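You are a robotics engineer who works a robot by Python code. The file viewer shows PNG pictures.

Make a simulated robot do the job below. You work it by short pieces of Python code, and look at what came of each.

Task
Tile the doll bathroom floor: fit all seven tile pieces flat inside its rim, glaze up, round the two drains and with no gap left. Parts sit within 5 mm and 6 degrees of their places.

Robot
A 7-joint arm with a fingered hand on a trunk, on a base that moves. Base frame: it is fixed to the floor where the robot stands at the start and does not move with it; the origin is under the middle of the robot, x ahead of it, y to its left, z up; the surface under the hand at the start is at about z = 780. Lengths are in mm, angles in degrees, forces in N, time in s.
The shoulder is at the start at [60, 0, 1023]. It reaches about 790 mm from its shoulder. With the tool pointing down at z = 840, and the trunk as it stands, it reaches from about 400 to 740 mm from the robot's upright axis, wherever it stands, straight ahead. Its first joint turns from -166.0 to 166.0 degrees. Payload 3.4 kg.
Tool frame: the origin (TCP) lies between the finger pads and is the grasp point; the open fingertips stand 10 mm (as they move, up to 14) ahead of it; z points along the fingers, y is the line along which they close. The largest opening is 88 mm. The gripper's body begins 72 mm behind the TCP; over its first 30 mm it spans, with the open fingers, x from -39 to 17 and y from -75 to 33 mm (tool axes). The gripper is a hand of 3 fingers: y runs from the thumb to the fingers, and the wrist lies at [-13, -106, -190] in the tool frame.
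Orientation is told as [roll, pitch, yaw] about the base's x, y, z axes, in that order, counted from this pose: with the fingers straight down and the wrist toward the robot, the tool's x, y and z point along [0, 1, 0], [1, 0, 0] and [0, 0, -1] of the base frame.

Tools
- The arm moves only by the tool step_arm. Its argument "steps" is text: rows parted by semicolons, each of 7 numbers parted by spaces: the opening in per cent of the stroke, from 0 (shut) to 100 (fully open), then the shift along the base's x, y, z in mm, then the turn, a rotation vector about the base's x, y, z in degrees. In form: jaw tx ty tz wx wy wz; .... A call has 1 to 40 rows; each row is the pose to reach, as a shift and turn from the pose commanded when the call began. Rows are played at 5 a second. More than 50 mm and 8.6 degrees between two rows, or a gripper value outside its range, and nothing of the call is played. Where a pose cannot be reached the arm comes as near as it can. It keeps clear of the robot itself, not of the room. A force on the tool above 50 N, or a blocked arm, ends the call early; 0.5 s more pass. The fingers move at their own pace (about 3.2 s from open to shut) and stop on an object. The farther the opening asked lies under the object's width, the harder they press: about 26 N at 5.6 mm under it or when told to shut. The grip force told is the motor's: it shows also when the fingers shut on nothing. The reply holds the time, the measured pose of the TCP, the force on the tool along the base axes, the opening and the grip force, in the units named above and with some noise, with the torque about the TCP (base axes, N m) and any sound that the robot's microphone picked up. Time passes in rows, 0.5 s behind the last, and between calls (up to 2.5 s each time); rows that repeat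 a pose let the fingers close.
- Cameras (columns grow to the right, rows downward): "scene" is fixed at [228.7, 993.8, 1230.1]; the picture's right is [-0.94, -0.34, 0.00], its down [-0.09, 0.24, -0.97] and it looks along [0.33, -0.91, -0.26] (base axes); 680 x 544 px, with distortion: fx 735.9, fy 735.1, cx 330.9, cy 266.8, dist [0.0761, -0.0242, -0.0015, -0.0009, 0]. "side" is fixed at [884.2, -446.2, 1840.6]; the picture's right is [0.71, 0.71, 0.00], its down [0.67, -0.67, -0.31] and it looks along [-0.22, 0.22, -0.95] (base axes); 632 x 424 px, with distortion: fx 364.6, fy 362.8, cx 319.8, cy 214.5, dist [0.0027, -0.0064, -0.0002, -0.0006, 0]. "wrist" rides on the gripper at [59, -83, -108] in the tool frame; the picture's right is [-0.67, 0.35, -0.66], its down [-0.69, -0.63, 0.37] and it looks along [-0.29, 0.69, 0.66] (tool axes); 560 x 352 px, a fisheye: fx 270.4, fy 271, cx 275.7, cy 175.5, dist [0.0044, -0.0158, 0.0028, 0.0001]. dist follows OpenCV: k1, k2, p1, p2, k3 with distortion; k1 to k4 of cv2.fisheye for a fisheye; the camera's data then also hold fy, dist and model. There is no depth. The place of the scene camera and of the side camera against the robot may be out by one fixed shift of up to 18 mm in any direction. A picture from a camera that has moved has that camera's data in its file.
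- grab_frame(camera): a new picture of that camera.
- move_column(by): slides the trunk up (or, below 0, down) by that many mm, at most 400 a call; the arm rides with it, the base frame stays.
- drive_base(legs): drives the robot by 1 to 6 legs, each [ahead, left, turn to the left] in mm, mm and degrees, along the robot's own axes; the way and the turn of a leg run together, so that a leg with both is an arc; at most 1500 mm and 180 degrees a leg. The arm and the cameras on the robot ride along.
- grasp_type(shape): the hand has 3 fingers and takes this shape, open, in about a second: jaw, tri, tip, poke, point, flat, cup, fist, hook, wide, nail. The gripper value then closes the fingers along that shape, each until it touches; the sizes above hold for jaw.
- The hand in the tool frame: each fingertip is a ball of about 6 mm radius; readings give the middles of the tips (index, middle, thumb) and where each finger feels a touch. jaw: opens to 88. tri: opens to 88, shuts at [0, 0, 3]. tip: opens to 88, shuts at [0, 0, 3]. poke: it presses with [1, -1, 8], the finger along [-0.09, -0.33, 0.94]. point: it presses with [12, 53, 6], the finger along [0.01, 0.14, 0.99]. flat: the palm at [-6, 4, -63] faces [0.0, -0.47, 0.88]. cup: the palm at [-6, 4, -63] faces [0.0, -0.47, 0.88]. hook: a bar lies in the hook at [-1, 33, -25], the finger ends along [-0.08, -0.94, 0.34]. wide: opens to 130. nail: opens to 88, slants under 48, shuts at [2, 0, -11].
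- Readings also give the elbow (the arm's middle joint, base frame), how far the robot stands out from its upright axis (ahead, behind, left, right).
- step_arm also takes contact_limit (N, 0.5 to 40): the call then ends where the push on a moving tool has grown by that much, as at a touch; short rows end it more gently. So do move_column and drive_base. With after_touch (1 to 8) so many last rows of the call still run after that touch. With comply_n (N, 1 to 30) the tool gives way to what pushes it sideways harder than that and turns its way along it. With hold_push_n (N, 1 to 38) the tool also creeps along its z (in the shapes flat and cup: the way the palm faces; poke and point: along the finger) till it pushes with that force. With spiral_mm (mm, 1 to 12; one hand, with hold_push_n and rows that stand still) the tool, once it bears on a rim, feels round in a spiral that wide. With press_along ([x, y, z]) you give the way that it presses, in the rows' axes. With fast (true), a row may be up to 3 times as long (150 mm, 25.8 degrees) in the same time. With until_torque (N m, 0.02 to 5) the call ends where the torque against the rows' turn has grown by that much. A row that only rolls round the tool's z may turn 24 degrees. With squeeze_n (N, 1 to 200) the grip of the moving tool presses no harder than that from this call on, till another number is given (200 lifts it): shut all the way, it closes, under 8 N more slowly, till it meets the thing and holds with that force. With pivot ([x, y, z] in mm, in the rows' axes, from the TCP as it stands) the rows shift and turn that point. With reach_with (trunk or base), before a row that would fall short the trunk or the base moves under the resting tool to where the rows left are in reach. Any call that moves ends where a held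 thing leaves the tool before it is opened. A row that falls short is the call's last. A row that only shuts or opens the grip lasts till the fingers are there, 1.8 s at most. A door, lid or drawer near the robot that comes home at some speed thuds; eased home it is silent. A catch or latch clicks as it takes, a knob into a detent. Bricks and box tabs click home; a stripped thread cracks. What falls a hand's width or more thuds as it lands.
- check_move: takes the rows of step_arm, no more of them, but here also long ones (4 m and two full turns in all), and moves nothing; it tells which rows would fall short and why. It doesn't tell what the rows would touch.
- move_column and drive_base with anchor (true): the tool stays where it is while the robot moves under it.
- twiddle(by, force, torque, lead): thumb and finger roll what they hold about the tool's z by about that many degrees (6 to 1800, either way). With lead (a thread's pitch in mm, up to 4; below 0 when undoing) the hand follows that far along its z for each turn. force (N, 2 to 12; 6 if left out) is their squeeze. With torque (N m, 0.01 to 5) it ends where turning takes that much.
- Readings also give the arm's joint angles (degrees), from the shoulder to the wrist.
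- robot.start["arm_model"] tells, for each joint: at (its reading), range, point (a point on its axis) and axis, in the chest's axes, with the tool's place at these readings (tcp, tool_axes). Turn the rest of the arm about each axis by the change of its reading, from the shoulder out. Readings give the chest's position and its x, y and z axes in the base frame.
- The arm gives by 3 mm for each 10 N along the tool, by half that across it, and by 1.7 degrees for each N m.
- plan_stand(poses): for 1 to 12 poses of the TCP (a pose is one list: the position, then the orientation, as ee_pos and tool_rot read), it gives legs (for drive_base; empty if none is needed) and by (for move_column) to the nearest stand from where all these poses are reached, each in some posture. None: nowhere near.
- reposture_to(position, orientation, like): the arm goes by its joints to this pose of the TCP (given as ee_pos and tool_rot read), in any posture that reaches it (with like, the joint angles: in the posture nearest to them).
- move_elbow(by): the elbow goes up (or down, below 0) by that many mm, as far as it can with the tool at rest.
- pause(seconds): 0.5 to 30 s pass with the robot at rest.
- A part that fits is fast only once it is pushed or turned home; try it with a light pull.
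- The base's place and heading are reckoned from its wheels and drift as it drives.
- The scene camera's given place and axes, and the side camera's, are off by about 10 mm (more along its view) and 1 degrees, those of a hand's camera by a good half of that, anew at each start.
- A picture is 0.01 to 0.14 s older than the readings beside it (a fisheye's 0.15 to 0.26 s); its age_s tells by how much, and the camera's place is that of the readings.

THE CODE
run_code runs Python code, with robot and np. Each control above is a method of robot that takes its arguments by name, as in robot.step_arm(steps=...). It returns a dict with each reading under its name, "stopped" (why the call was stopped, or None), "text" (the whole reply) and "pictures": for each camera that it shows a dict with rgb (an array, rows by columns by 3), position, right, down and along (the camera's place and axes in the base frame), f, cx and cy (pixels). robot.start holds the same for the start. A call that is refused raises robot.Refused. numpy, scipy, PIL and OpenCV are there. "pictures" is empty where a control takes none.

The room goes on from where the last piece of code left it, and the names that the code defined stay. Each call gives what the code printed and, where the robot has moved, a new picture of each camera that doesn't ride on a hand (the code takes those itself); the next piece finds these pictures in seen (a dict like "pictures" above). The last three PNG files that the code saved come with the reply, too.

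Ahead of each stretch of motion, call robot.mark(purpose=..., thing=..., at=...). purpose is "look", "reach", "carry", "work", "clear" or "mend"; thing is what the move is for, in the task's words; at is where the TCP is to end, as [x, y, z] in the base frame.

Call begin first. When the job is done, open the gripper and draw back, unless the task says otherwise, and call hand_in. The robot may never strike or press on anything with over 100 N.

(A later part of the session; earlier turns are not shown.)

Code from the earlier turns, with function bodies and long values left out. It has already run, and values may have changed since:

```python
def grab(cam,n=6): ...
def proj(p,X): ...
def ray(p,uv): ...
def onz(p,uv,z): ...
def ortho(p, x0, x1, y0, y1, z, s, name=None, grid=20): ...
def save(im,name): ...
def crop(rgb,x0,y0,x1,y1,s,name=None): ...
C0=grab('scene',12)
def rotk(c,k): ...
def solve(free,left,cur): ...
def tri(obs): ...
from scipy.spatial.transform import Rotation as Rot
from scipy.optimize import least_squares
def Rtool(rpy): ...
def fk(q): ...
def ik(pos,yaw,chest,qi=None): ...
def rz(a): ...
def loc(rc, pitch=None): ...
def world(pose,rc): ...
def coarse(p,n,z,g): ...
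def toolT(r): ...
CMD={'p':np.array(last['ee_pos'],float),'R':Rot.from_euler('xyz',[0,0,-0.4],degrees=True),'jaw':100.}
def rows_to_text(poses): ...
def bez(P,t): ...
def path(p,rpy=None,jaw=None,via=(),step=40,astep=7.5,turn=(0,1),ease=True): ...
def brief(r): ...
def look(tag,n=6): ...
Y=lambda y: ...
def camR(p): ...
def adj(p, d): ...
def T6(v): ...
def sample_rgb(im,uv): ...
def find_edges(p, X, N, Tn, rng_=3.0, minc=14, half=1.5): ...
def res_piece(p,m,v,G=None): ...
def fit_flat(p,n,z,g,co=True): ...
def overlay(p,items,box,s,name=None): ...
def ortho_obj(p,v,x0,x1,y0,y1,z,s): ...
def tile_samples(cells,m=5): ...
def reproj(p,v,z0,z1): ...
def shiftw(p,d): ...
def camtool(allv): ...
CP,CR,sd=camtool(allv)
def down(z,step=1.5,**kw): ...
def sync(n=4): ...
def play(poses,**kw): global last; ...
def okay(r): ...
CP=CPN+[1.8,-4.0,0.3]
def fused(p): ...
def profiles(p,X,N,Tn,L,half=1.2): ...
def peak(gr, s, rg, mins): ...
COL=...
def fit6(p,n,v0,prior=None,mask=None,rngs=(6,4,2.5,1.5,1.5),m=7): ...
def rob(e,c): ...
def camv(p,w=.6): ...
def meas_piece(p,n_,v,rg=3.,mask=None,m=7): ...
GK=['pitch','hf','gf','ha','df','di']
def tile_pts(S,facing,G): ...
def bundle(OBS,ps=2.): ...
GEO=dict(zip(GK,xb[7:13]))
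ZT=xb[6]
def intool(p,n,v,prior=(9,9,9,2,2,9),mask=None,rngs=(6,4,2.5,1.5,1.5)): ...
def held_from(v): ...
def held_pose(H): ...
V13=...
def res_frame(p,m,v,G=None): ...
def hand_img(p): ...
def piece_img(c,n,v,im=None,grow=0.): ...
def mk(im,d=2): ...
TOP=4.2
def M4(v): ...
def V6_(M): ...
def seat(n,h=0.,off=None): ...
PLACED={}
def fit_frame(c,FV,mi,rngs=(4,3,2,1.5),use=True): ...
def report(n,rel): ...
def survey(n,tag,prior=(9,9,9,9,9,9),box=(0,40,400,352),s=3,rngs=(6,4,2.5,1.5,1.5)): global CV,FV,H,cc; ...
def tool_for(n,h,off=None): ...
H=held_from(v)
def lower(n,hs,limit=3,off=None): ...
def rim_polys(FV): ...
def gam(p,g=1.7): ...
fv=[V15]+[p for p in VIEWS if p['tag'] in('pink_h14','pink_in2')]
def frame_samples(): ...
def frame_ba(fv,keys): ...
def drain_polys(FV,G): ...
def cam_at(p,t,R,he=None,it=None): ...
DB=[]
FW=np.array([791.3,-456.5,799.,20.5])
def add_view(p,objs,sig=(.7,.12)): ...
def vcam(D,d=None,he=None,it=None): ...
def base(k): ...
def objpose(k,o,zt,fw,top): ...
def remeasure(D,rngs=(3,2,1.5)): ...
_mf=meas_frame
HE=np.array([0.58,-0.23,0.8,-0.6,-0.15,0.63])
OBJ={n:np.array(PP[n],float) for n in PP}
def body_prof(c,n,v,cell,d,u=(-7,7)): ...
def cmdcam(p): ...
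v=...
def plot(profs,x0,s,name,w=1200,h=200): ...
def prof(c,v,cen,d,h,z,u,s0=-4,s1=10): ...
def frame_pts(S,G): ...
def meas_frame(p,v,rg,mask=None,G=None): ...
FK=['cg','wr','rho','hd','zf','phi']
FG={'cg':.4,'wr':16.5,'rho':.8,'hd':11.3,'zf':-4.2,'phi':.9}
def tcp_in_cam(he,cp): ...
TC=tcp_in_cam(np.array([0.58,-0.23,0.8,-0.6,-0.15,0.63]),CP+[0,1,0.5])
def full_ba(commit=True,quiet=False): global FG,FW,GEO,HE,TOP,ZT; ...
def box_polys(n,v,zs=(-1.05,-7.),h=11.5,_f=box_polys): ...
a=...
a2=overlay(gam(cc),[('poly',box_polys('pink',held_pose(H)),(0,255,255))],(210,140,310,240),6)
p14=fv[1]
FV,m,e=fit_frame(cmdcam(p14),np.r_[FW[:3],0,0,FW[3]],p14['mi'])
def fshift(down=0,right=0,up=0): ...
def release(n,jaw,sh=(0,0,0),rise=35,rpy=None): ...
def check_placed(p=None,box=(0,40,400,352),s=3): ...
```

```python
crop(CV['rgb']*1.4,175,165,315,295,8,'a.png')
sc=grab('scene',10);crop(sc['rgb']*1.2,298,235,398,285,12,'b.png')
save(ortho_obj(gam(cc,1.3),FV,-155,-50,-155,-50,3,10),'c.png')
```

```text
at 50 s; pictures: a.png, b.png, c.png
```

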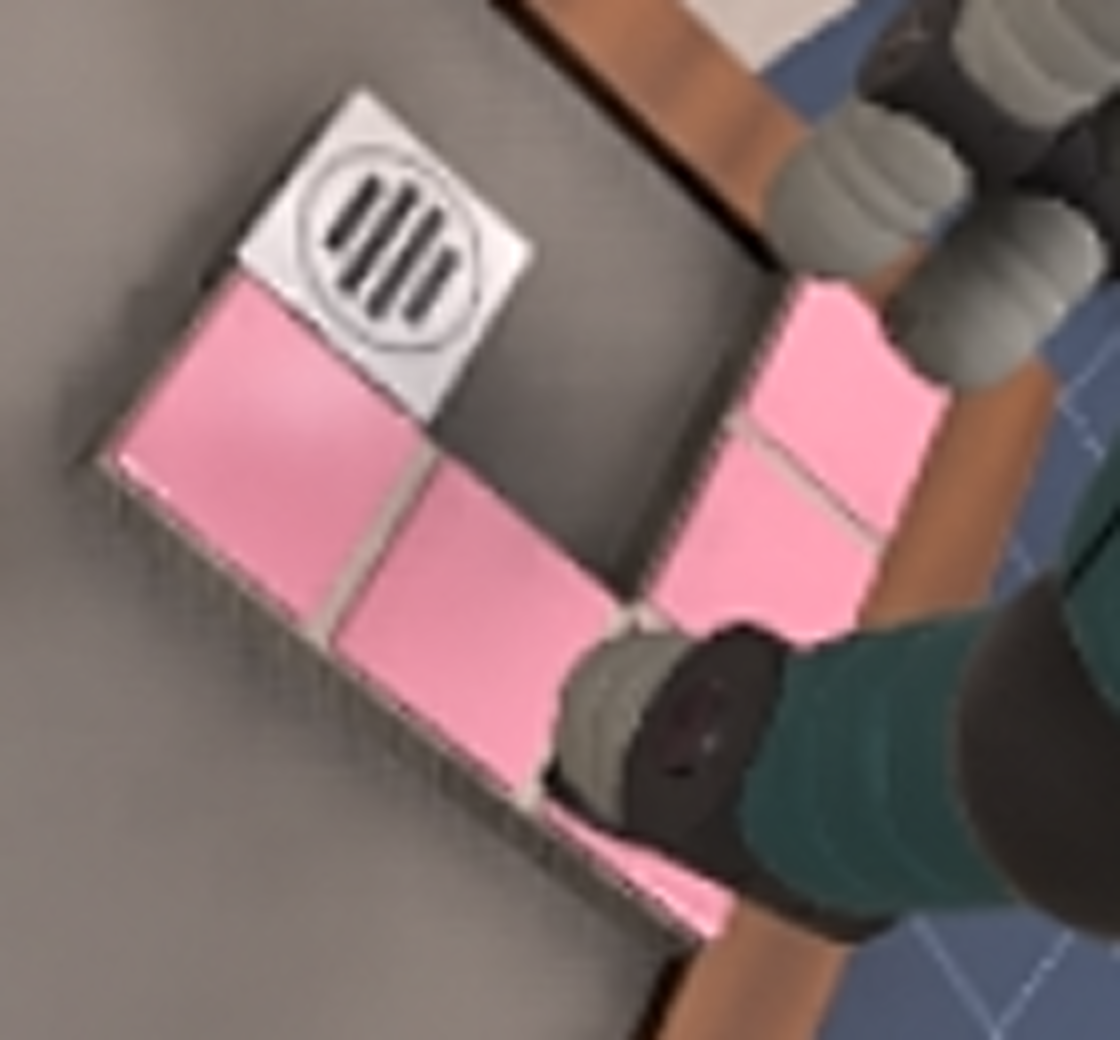

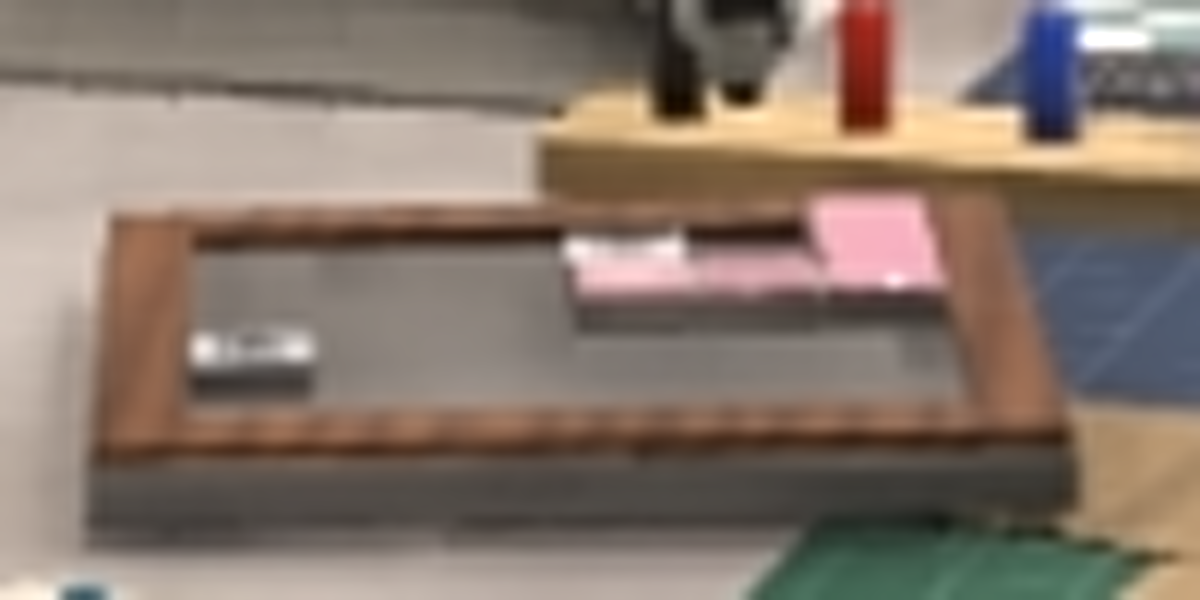

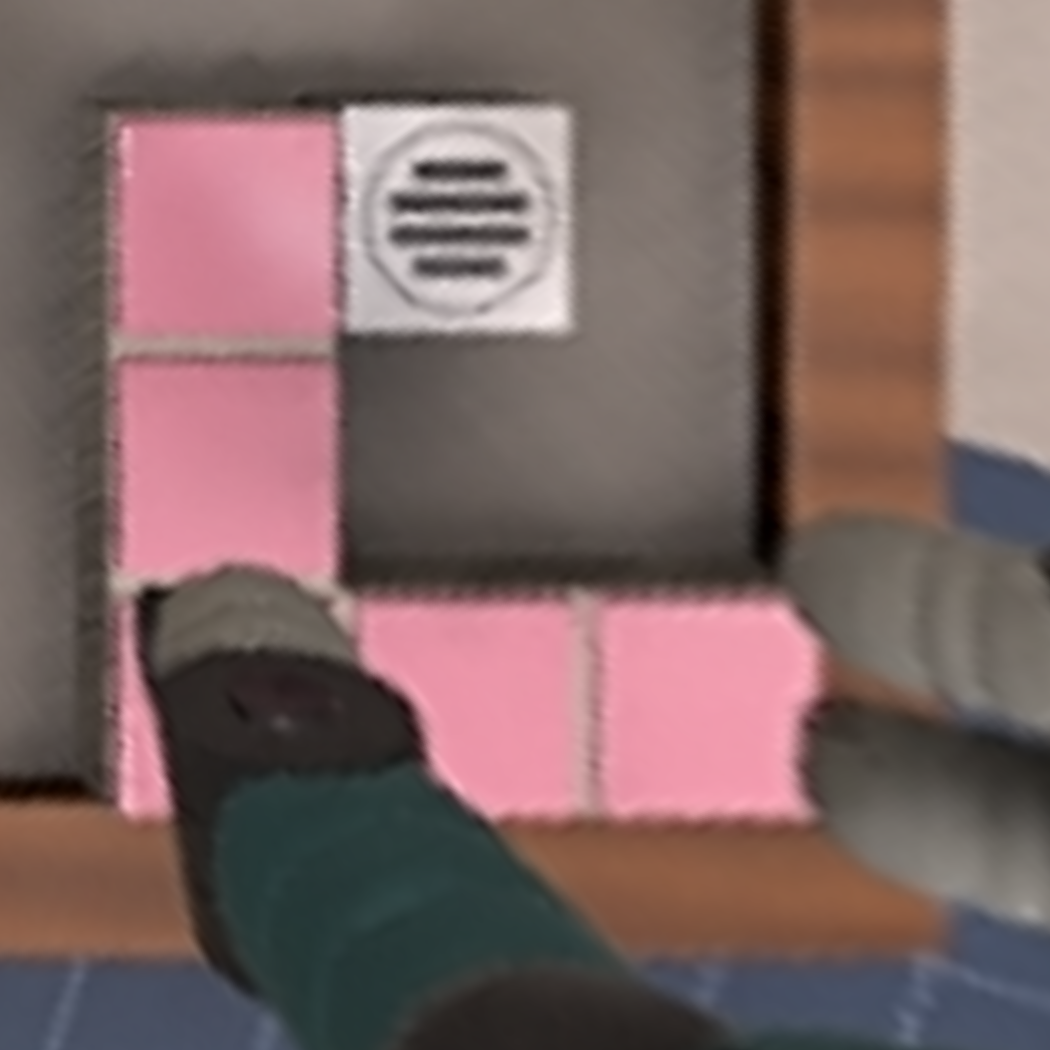

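```python
OBJ['F_pink']=CV['flat']['pink'][[0,1,5]];PLACED['pink']=seat('pink',0,(.6,.4))
add_view(CV,['frame','F_pink']);remeasure(DB[-1])
GR={'white':((1+4/24,1),-90,23),'purple':((0+2/24,2),-90,23),'teal':((2-2/24,.5),-90,47),'blue':((.5,2),0,47),'green':((1,.5),90,47),'yellow':((1,.5),90,47)}
def grasp_pose(n,g):
    rc,dy,w=GR[n];yaw=g[2]+dy;xy=world(g,rc)-1.0*np.array([np.cos(np.radians(yaw)),np.sin(np.radians(yaw))]);return xy,yaw
def soft(pl):
    # ease into the last pose
    j,p,R=pl[-1];p0=pl[-2][1] if len(pl)>1 else CMD['p']
    return pl[:-1]+[(j,p+(p0-p)*.25,R),(j,p,R),(j,p,R)]
def see_piece(n,tag):
    global CV,v
    CV=look(tag,8);g=OBJ[n]
    v,m,c=intool(CV,n,[g[0],g[1],ZT,0,0,g[2]],prior=(30,30,.7,.2,.2,9),mask=mk(hand_img(CV),1))
    overlay(c,[('pts',m['uv'],(0,255,255))],(0,40,400,352),3,'a.png');return v
n='white';xy,yaw=grasp_pose(n,OBJ[n]);print(xy,yaw)
pl=soft(path([*xy,822],[0,0,yaw],jaw=45,via=[[740,-520,890],[xy[0],xy[1]-10,890]],turn=(0,.8)))
q=robot.check_move(steps=rows_to_text(pl+[(45,[*xy,790],pl[-1][2])]))['text'];print(len(pl),q,ik([*xy,795],yaw,np.array([319,-198,1110])))
if 'every row' in q:
    robot.mark(purpose='reach',thing='white tile piece',at=[*xy,796])
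    r=play(pl);see_piece(n,'white_pre')
```

```text
[ 847.94 -115.03] -67.72504457731652
17 every row is in reach
fingertips at the last pose, as now bent (base frame): [[861.0, -134.0, 786.0], [848.0, -140.0, 787.0], [839.0, -94.0, 787.0]] (array([-25.,  59.,  -3.,  85., -49.,  49., 128.]), 0.0)
t 53.7 pos [848.6, -115.8, 822.2] rot [0.0, 0.1, -67.7] F [-0.8, -0.4, -1.0] w 38.3 gf 0.1 
  tips [[5.6, 25.1, 4.4], [-9.4, 25.7, 2.9], [-0.3, -25.8, 3.2]] q [-69.2, 89.1, -72.4, 86.3, 52.2, 53.1, 67.7] trunk [-583.0, 7.0] stop None
  > joints allow a turn about the tool's z of: [70.0, -210.0]
white pose [863.94 -82.93 793.49   0.11  -0.04  22.09] err 0.24 91 
 tips in piece frame [[-21.2, -48.8, 24.2], [-36.2, -49.4, 25.7], [-27.3, 2.1, 25.3]]
at 54 s; pictures: scene, side, a.png
```

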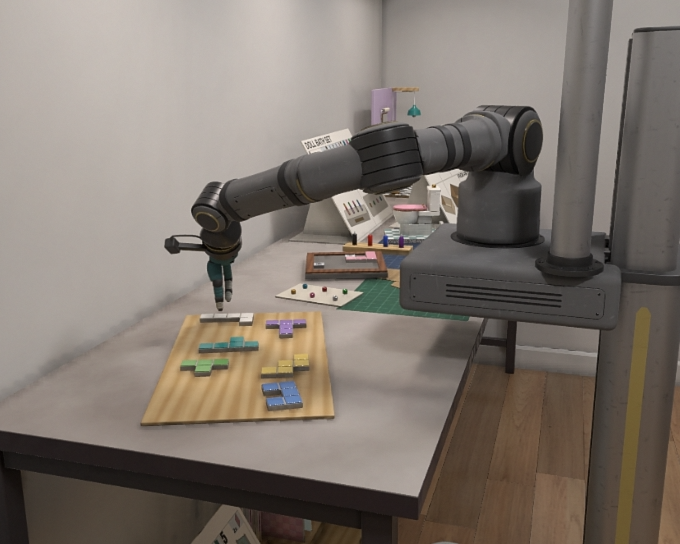

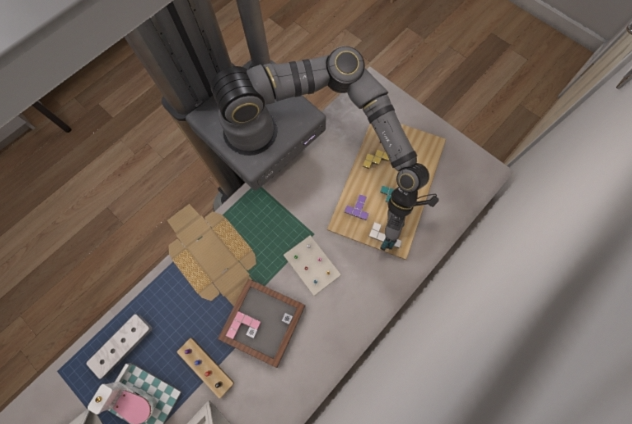

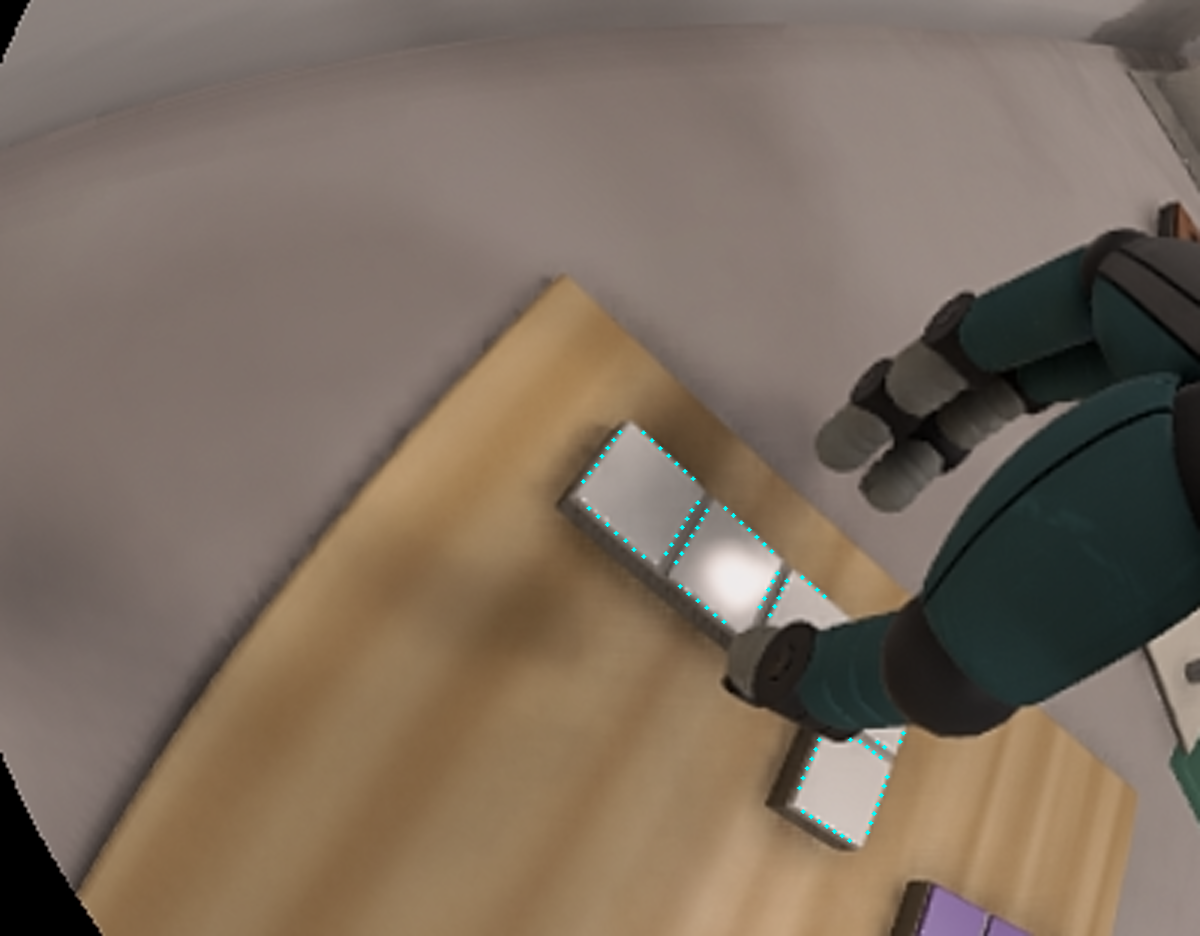

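```python
GEOW={'pitch':24.,'hf':10.55,'gf':.15,'ha':11.,'df':0.,'di':-.2}
_mp=meas_piece
def meas_piece(p,n_,v,rg=3.,mask=None,m=7):
    global GEO
    if n_!='white': return _mp(p,n_,v,rg,mask,m)
    g=GEO;GEO=GEOW
    try: o=_mp(p,n_,v,rg,mask,m)
    finally: GEO=g
    o['white']=True;return o
def res_piece(p,m,v,G=None):
    R,t=T6(v);X=tile_pts(m['S'],m['facing'],GEOW if 'white' in m else (G or GEO))@R.T+t
    return ((proj(p,X)-m['uv'])*m['n']).sum(1)
COL['white']=[172,160,156]
WV=[(cmdcam(CV),mk(hand_img(CV),1)),(cmdcam(V13),None)]
def cal_white():
    g=OBJ['white'];fs=[fit6(c,'white',[g[0],g[1],ZT,0,0,g[2]],prior=(30,30,2,.2,.2,9),mask=k) for c,k in WV];gk=['hf','ha','df','di']
    def f(x):
        GEOW.update(zip(gk,x[:4]));return np.concatenate([np.r_[rob(res_piece(c,o[1],x[4+6*i:10+6*i]),.3),x[7+6*i:9+6*i]*3] for i,((c,k),o) in enumerate(zip(WV,fs))])
    r_=least_squares(f,np.r_[[GEOW[k] for k in gk],np.concatenate([o[0] for o in fs])]);print(np.median(abs(f(r_.x))),r_.x[:4],'\n',r_.x[4:].reshape(-1,6))
cal_white();cal_white()
def grip(n,v,zt=None):
    global CV,H,cc
    xy,yaw=grasp_pose(n,v[[0,1,5]]);w=GR[n][2];Rg=Y(yaw);j=CMD['jaw'];z0=v[2]
    assert np.linalg.norm(xy-CMD['p'][:2])<5
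    pl=[(j,np.r_[xy,z0+dz],Rg) for dz in(23,18,13,9,6.5,5,4,3.2,2.5,1.9,1.4,1.0)]
    r=play(pl,contact_limit=2.5)
    p=CMD['p'].copy();js=list(np.arange(j-6,(w-3)/.88,-5.5))+[(w-6)/.88]*2
    r=play([(a,p,Rg) for a in js],squeeze_n=14)
    CV=look(n+'_grip',8);v,m,cc=intool(CV,n,v,prior=(9,)*6,mask=None);H=held_from(v)
    overlay(cc,[('pts',m['uv'],(0,255,255))],(140,110,380,340),4.5,'a.png');return v
g=OBJ['white'];v,m,c=intool(CV,'white',[g[0],g[1],ZT,0,0,g[2]],prior=(30,30,.7,.2,.2,9),mask=mk(hand_img(CV),1))
v=grip('white',v)
```

```text
0.09981434666397741 [11.02 10.81 -0.24 -0.14] 
 [[863.99 -82.56 794.06   0.03  -0.06  21.98]
 [864.28 -82.82 795.8    0.02   0.01  22.34]]
0.09509577070478561 [11.02 10.81 -0.25 -0.14] 
 [[863.98 -82.56 794.06   0.03  -0.06  21.98]
 [864.29 -82.82 795.78   0.02   0.01  22.34]]
white pose [863.98 -82.56 794.06   0.03  -0.07  21.98] err 0.16 92 
 tips in piece frame [[-21.3, -49.2, 23.6], [-36.3, -49.8, 25.1], [-27.4, 1.7, 24.8]]
t 56.5 pos [846.4, -115.3, 795.5] rot [-0.1, -0.1, -68.2] F [-0.9, 0.7, 0.8] w 38.4 gf 0.2 
  tips [[5.6, 25.1, 4.4], [-9.4, 25.7, 2.9], [-0.3, -25.8, 3.2]] q [-68.3, 91.8, -70.3, 84.1, 52.7, 51.8, 70.4] trunk [-583.0, 7.0] stop None
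  > touch: [[8.4, 26.9, 10.2], -, -]
  > joints allow a turn about the tool's z of: [60.0, -40.0]
t 57.9 pos [846.8, -115.4, 795.4] rot [-0.1, -0.1, -68.2] F [-0.1, -0.6, 1.0] w 23.3 gf 13.9 
  tips [[4.2, 16.4, 2.9], [-8.9, 16.9, 2.1], [0.1, -13.9, 1.1]] q [-68.2, 91.8, -70.3, 84.0, 52.7, 51.8, 70.4] trunk [-583.0, 7.0] stop None
  > mean force: [-0.16, 0.02, 0.23]
  > touch: [[4.5, 12.8, 2.8], [-8.9, 12.3, 1.4], [-0.7, -9.6, 0.7]]
  > joints allow a turn about the tool's z of: [60.0, -40.0]
white pose [862.67 -82.32 794.58   0.76  -0.58  23.86] err 0.11 88 
 tips in piece frame [[-24.0, -39.4, -1.7], [-37.1, -39.4, -0.7], [-27.1, -8.9, -0.2]]
at 58 s; pictures: scene, side, a.png
```

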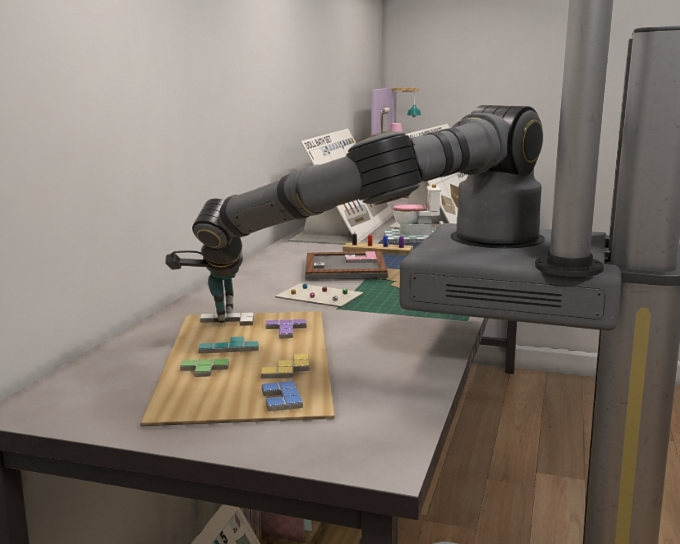

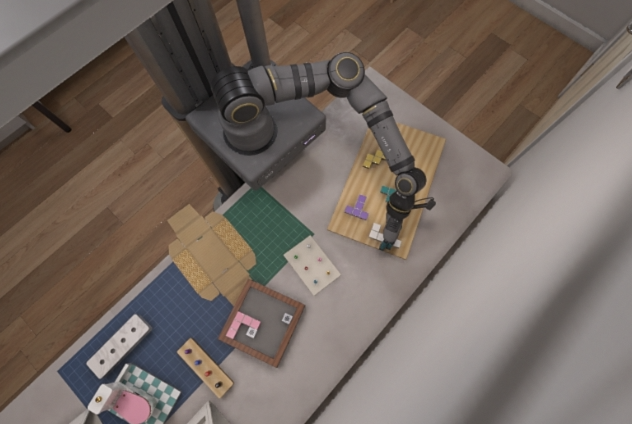

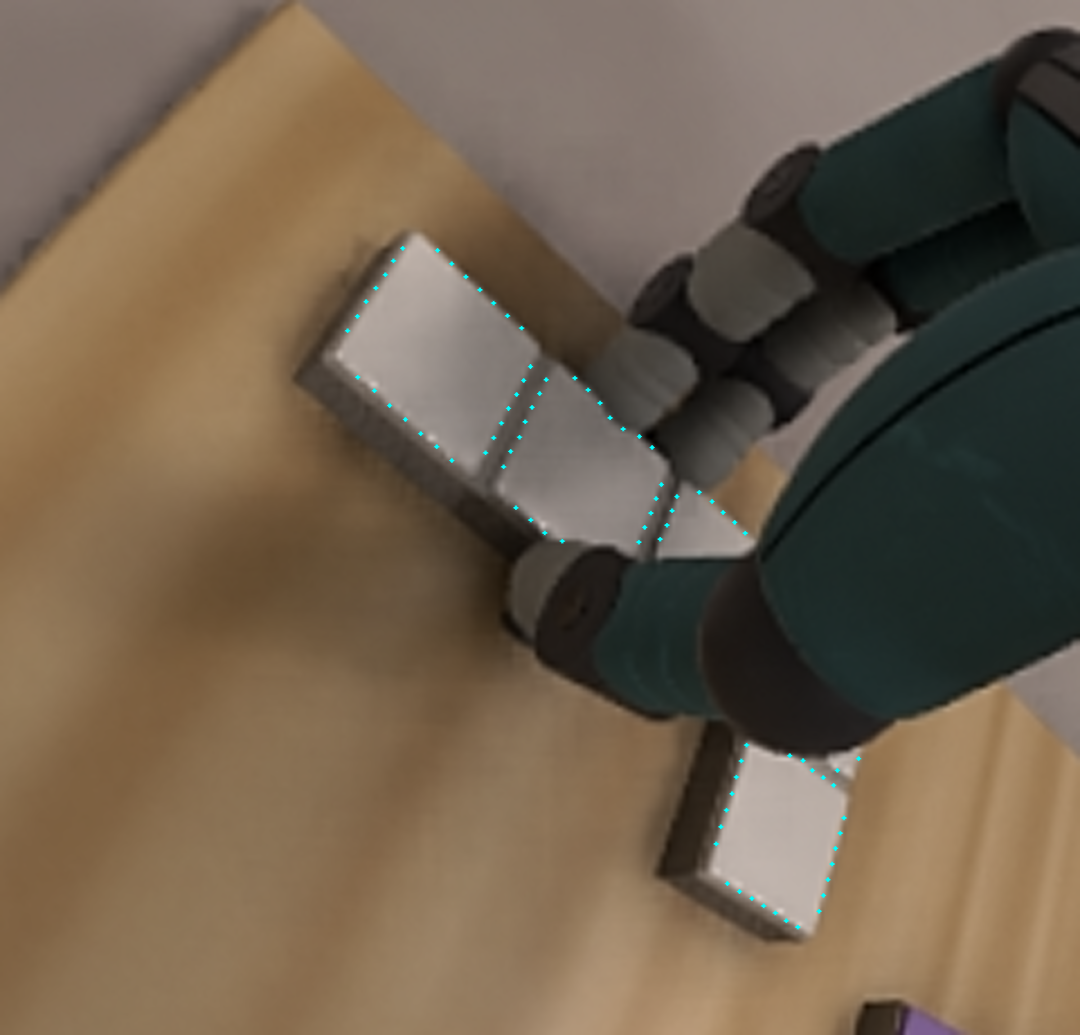

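```python
vs_,m,e=fit6(C0,'pink',[724,226,803,0,0,23],prior=(30,30,.5,.3,.3,9),rngs=(5,4,3,2,1.5));print(vs_,e)
vb,m2,e=fit6(C0,'blue',[603,175,803,0,0,32],prior=(30,30,.5,.3,.3,9),rngs=(5,4,3,2,1.5));print(vb,e)
it=[('poly',box_polys('pink',vs_,(-1.05,-7.)),(0,255,255))]
save(np.vstack([overlay(C0,i,(160,380,230,420),15) for i in([],it)]),'a.png')
plot([prof(C0,vs_,(0,0),(0,1),11.5,0,(-6,6),-4,22),prof(C0,vs_,(-36,-48),(0,1),11.5,0,(-10,10),-4,22)],-4,20,'b.png',h=300)
```

```text
[722.75 224.09 803.08  -0.22   0.07  23.12] 0.2940368478022149
[605.32 169.69 803.1   -0.21   0.04  31.79] 0.23231454943426896
(0, 0) [0. 1.] slope 2.066
(-36, -48) [0. 1.] slope 2.177
at 58 s; pictures: a.png, b.png
```

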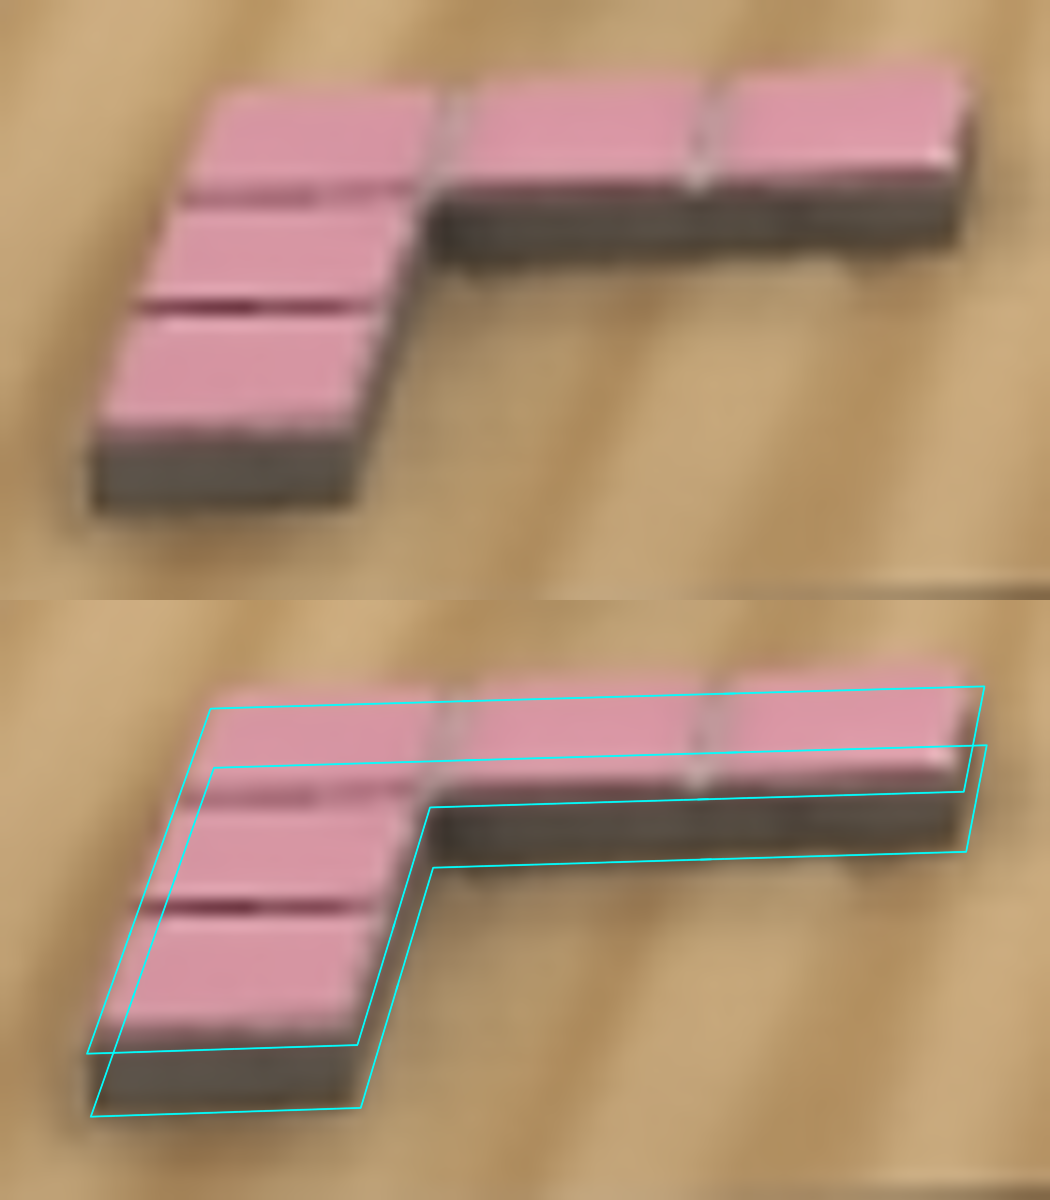

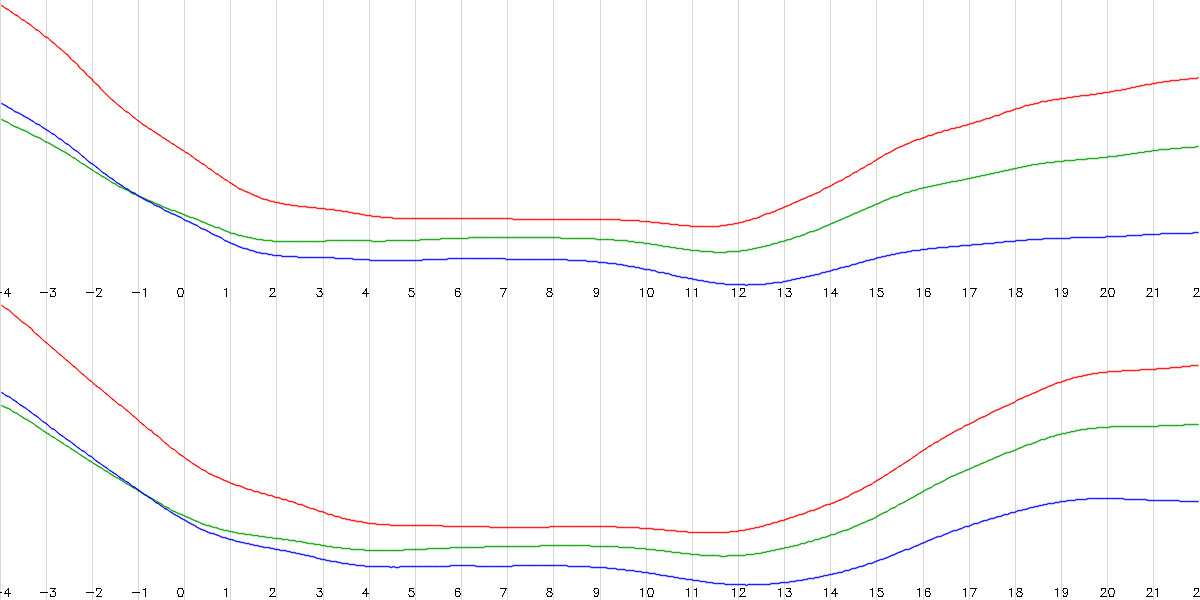

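```python
TOP=3.2;FV0=np.array([792.,-457.,800.3,.3,-.05,20.55])
def lift(n,maxt=7):
    global v,H,CV
    p=CMD['p'].copy();j=CMD['jaw']
    r=play([(j,p+[0,0,d],CMD['R']) for d in(2,6,12,18)])
    CV=look(n+'_lift',4);v,m,c=intool(CV,n,held_pose(H),prior=(9,)*6,rngs=(8,6,4,2.5,1.5,1.5));H=held_from(v)
    overlay(c,[('pts',m['uv'],(0,255,255))],(140,110,380,340),4.5,'c.png')
    return okay(r) and np.abs(v[3:5]).max()<maxt and len(m['uv'])>30
def carry(n,h=22,via=None,turn=(.05,.9)):
    global FV
    FV=FV0.copy();p,e=tool_for(n,h);a=CMD['p']
    pl=soft(path(p,e,via=[[a[0],a[1],870]]+(via or [])+[[p[0],p[1],890]],turn=turn))
    q=robot.check_move(steps=rows_to_text(pl+[(CMD['jaw'],p-[0,0,h],pl[-1][2])]))['text'];print(len(pl),p,e,q)
    if 'every row' not in q: return False
    r=play(pl);survey(n,n+'_above',rngs=(8,6,4,2.5,1.5,1.5));return True
FV=FV0.copy();robot.mark(purpose='carry',thing='white tile piece',at=list(tool_for('white',4)[0]))
if lift('white') and carry('white'): check_placed()
```

```text
t 59.2 pos [846.4, -116.3, 812.8] rot [-0.1, -0.1, -68.2] F [0.3, -0.4, -0.5] w 22.8 gf 14.4 
  tips [[4.2, 16.4, 2.9], [-8.9, 16.9, 2.1], [-0.1, -14.1, 1.6]] q [-68.9, 89.6, -71.3, 85.9, 51.8, 52.3, 69.1] trunk [-583.0, 7.0] stop None
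  > touch: [[3.9, 13.6, 2.8], [-9.3, 12.8, 2.4], [1.3, -10.7, 1.8]]
  > joints allow a turn about the tool's z of: [70.0, -210.0]
white pose [863.1  -82.28 812.93   0.28  -2.16  23.05] err 0.09 91 
 tips in piece frame [[-23.9, -39.6, -1.7], [-37.0, -39.8, -0.4], [-27.6, -9.0, -0.4]]
17 [ 785.46 -586.93  826.12] [ -2.11  -0.02 -70.52] every row is in reach
fingertips at the last pose, as now bent (base frame): [[794.0, -601.0, 801.0], [783.0, -607.0, 803.0], [781.0, -574.0, 802.0]]
t 63.7 pos [787.2, -587.3, 826.3] rot [-2.2, 0.0, -70.6] F [0.3, 0.5, -0.4] w 22.9 gf 14.0 
  tips [[4.2, 16.4, 2.9], [-8.9, 16.9, 2.1], [1.9, -14.2, 2.2]] q [1.3, 74.6, -55.7, 82.1, 65.9, 22.9, -1.9] trunk [-583.0, 7.0] stop None
  > touch: [[4.1, 13.0, 3.1], [-9.1, 13.0, 2.1], [1.3, -10.0, 2.5]]
  > joints allow a turn about the tool's z of: [60.0, 0.0]
held [ 803.74 -556.08  824.51    0.44    0.58   19.77] 0.11 90
frame [ 790.52 -456.15  799.53    0.23    0.11   20.49] 0.07 102
  white off (down,right,up) [-1.13  1.59 22.42] angles [ 0.21  0.47 -0.72]  cells [((1, 5), -1.1, 2.1, 22.0), ((2, 5), -1.1, 1.8, 22.2), ((3, 5), -1.1, 1.5, 22.4), ((4, 5), -1.1, 1.2, 22.6), ((4, 4), -1.4, 1.2, 22.7)]
pink 70 0.13
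  pink off (down,right,up) [-1.19  0.15  1.95] angles [ 0.19 -1.43 -0.18]  cells [((5, 5), -1.1, 0.1, 1.5), ((5, 4), -1.2, 0.1, 1.6), ((5, 3), -1.2, 0.1, 1.6), ((4, 3), -1.2, 0.2, 2.2), ((3, 3), -1.2, 0.3, 2.8)]
   if flat:  pink off (down,right,up) [0.66 0.78 0.  ] angles [ 0.    0.   -0.23]  cells [((5, 5), 0.8, 0.7, 0.0), ((5, 4), 0.7, 0.7, 0.0), ((5, 3), 0.6, 0.7, 0.0), ((4, 3), 0.6, 0.8, 0.0), ((3, 3), 0.6, 0.9, 0.0)]
at 64 s; pictures: scene, side, c.png, a.png, b.png
```

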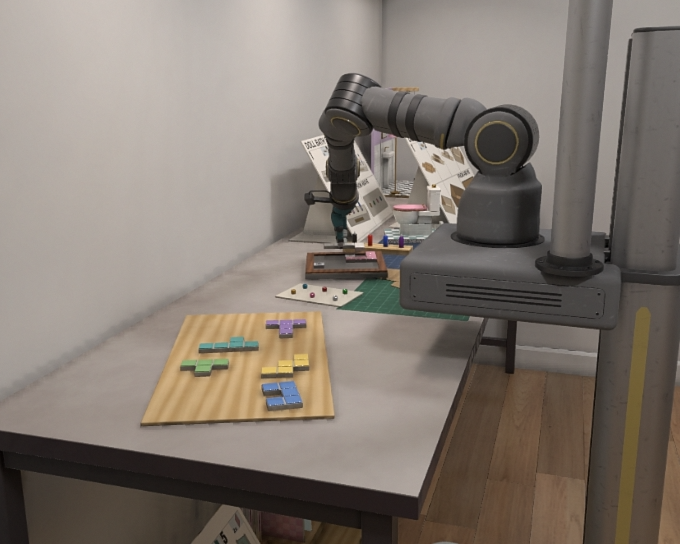

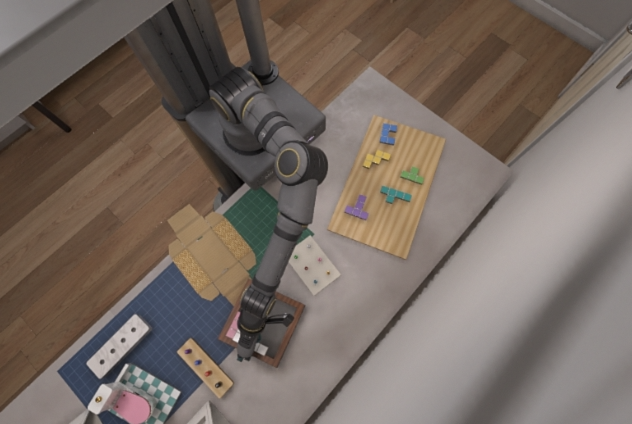

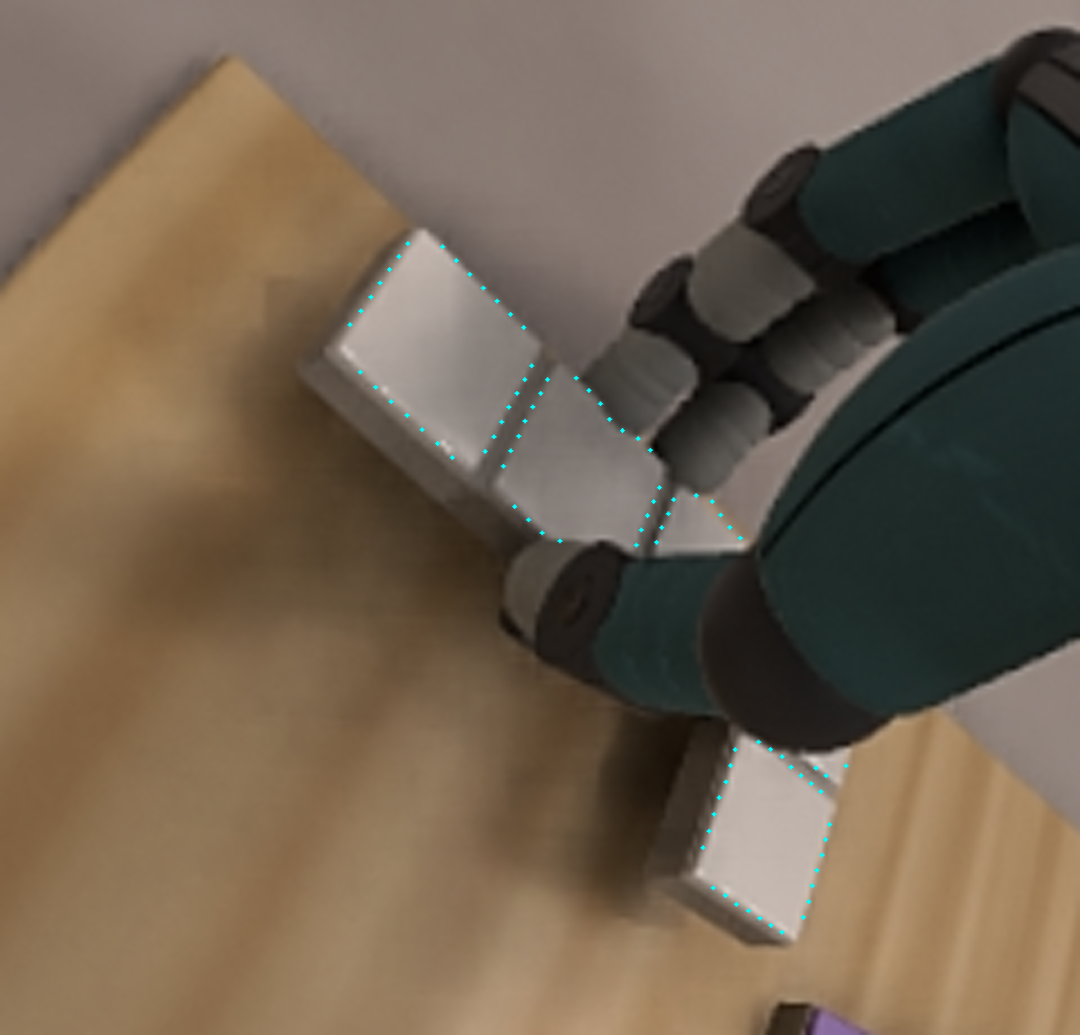

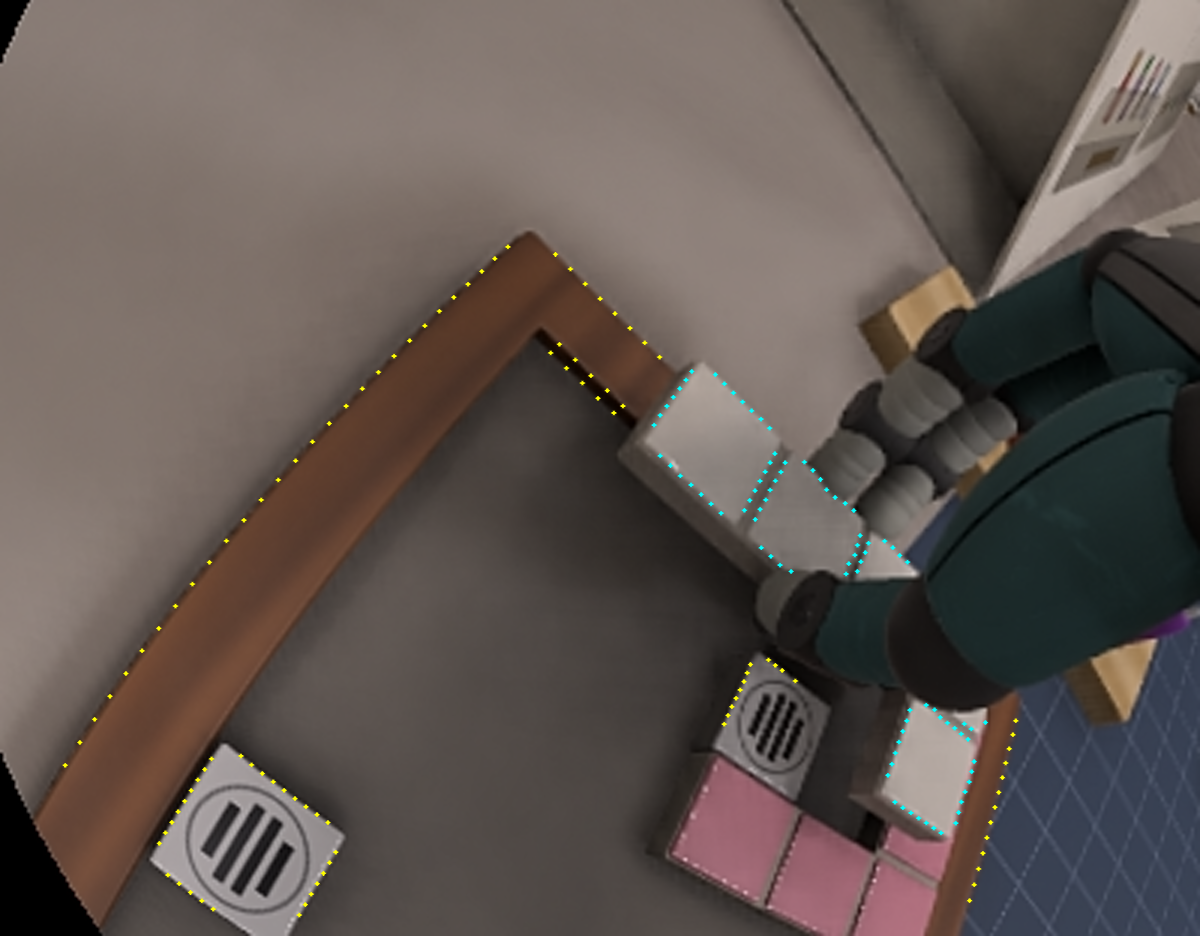

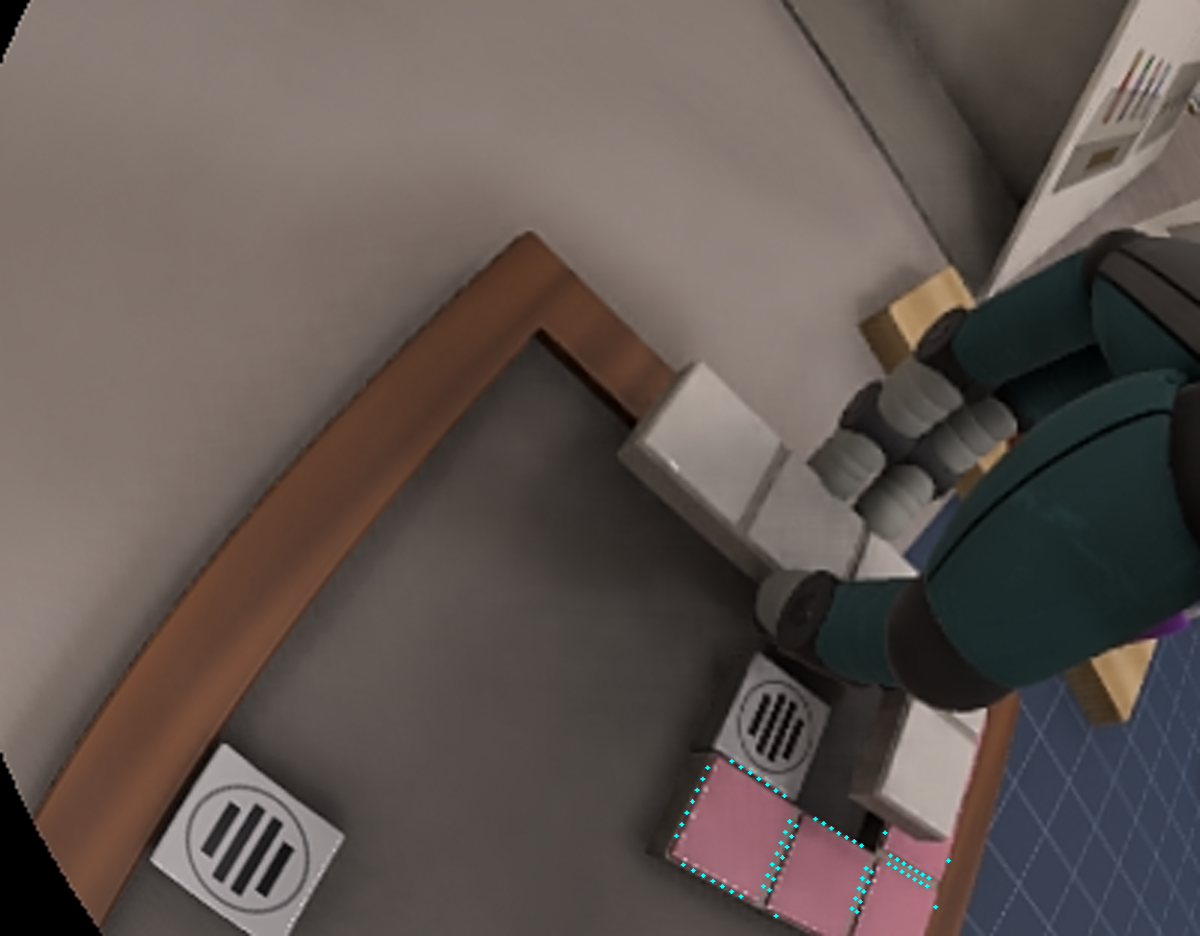

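```python
add_view(CV,['frame','F_pink']);remeasure(DB[-1])
import inspect
def fit_frame(c,FV,mi,rngs=(4,3,2,1.5),use=True):
    occ=mi.copy()
    for n,pv in PLACED.items(): piece_img(c,n,V6_(M4(FV)@M4(pv)),occ)
    v0=FV.copy()
    for rg in rngs:
        m=meas_frame(c,FV,rg,mk(occ,2))
        ms={n:meas_piece(c,n,V6_(M4(FV)@M4(pv)),rg,mk(mi,2)) for n,pv in PLACED.items()} if use and rg<2.5 else {}
        ms={n:a for n,a in ms.items() if len(a['uv'])>10};k=len(ms)
        def f(x):
            o=[rob(res_frame(c,m,x[:6]),.2*rg),.2*(x[:6]-v0)/[9,9,3,.4,.4,3],.6*x[6:]/np.tile([.3,.3,.3],k)]
            for i,(n,a) in enumerate(ms.items()):
                pv=PLACED[n].copy();pv[[0,1,5]]+=x[6+3*i:9+3*i];o.append(.7*rob(res_piece(c,a,V6_(M4(x[:6])@M4(pv))),.2*rg))
            return np.concatenate(o)
        r_=least_squares(f,np.r_[FV,np.zeros(3*k)]);FV=r_.x[:6]
    return FV,m,np.median(abs(res_frame(c,m,FV)))
def upd():
    full_ba(quiet=True)
    for n in PLACED:
        o=OBJ['F_'+n];PLACED[n]=np.array([o[0],o[1],TOP,0,0,o[2]]);report(n,PLACED[n])
upd()
survey('white','white_above2')
def tool_for(n,h,off=None,tilt=(0,0),dyaw=0):
    # tilt (about frame x, y) is taken about the grip point
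    S=M4(seat(n,h,off));g=S[:3,3]-S[:3,:3]@H[0].T@H[1];T=np.eye(4);T[:3,:3]=Rot.from_euler('xyz',[*tilt,dyaw],degrees=True).as_matrix();g=g-[0,0,7];T[:3,3]=g-T[:3,:3]@g
    M=M4(FV)@T@S;R=M[:3,:3]@H[0].T
    return M[:3,3]-R@H[1],Rot.from_matrix(R).as_euler('xyz',degrees=True)
def lower(n,hs,limit=2.5,**kw):
    pl=[]
    for h in hs:
        p,e=tool_for(n,h,**kw);pl.append((CMD['jaw'],p,Rot.from_euler('xyz',e,degrees=True)))
    return play(pl,contact_limit=limit)
r=lower('white',[18,14.5,12,11,10.5,10.5],off=(.3,-.1),tilt=(0,-2))
survey('white','white_h10',box=(130,90,380,340),s=4.2)
```

```text
cost 228.0471425990663 2658
HE [ 0.64  0.64  1.67 -0.2   0.01  0.78] [0.61 0.55 0.59 0.14 0.08 0.12] [-0.39 -0.3  -0.03] 
 ['hf', 'gf', 'ha', 'df', 'di'] [11.18  0.51 11.03 -0.16 -0.29] 
 ['cg', 'wr', 'rho', 'hd', 'zf', 'phi'] [ 0.26 16.78  2.15 11.29 -4.51  0.96] [0.05 0.08 0.28 0.02 0.15 0.04] 
ZT,FW,TOP [ 794.04  791.84 -457.19  799.81   20.59    2.86] [0.76 0.62 0.6  0.79 0.2  0.23]
  pink off (down,right,up) [0.88 0.89 0.  ] angles [ 0.    0.   -0.18]  cells [((5, 5), 1.0, 0.8, 0.0), ((5, 4), 0.9, 0.8, 0.0), ((5, 3), 0.8, 0.8, 0.0), ((4, 3), 0.8, 0.9, 0.0), ((3, 3), 0.8, 1.0, 0.0)]
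held [ 803.69 -556.22  824.47    0.33    0.58   19.86] 0.11 90
frame [ 790.33 -456.34  799.48    0.16    0.09   20.59] 0.06 108
  white off (down,right,up) [-1.1   1.56 22.69] angles [ 0.17  0.49 -0.73]  cells [((1, 5), -1.0, 2.1, 22.3), ((2, 5), -1.0, 1.8, 22.5), ((3, 5), -1.0, 1.5, 22.7), ((4, 5), -1.0, 1.2, 22.9), ((4, 4), -1.3, 1.2, 23.0)]
t 65.1 pos [783.4, -584.9, 814.5] rot [0.5, -0.4, -69.9] F [0.8, -1.1, 0.0] w 22.9 gf 13.9 
  tips [[4.2, 16.4, 2.9], [-8.9, 16.9, 2.1], [1.9, -14.2, 2.2]] q [4.5, 71.5, -49.3, 84.3, 70.1, 17.1, -9.8] trunk [-583.0, 7.0] stop None
  > touch: [[3.7, 13.3, 2.8], [-8.9, 13.6, 2.0], [0.6, -10.5, 2.4]]
  > joints allow a turn about the tool's z of: [0.0, 0.0]
held [ 800.99 -554.42  813.4     0.48   -0.74   21.06] 0.1 91
frame [ 790.97 -457.55  800.37    0.49    0.14   20.63] 0.05 114
  white off (down,right,up) [ 0.63 -1.6  10.27] angles [-0.02 -0.88  0.43]  cells [((1, 5), 0.6, -1.9, 10.9), ((2, 5), 0.6, -1.7, 10.6), ((3, 5), 0.6, -1.6, 10.2), ((4, 5), 0.6, -1.4, 9.8), ((4, 4), 0.8, -1.4, 9.8)]
at 65 s; pictures: scene, side, a.png
```

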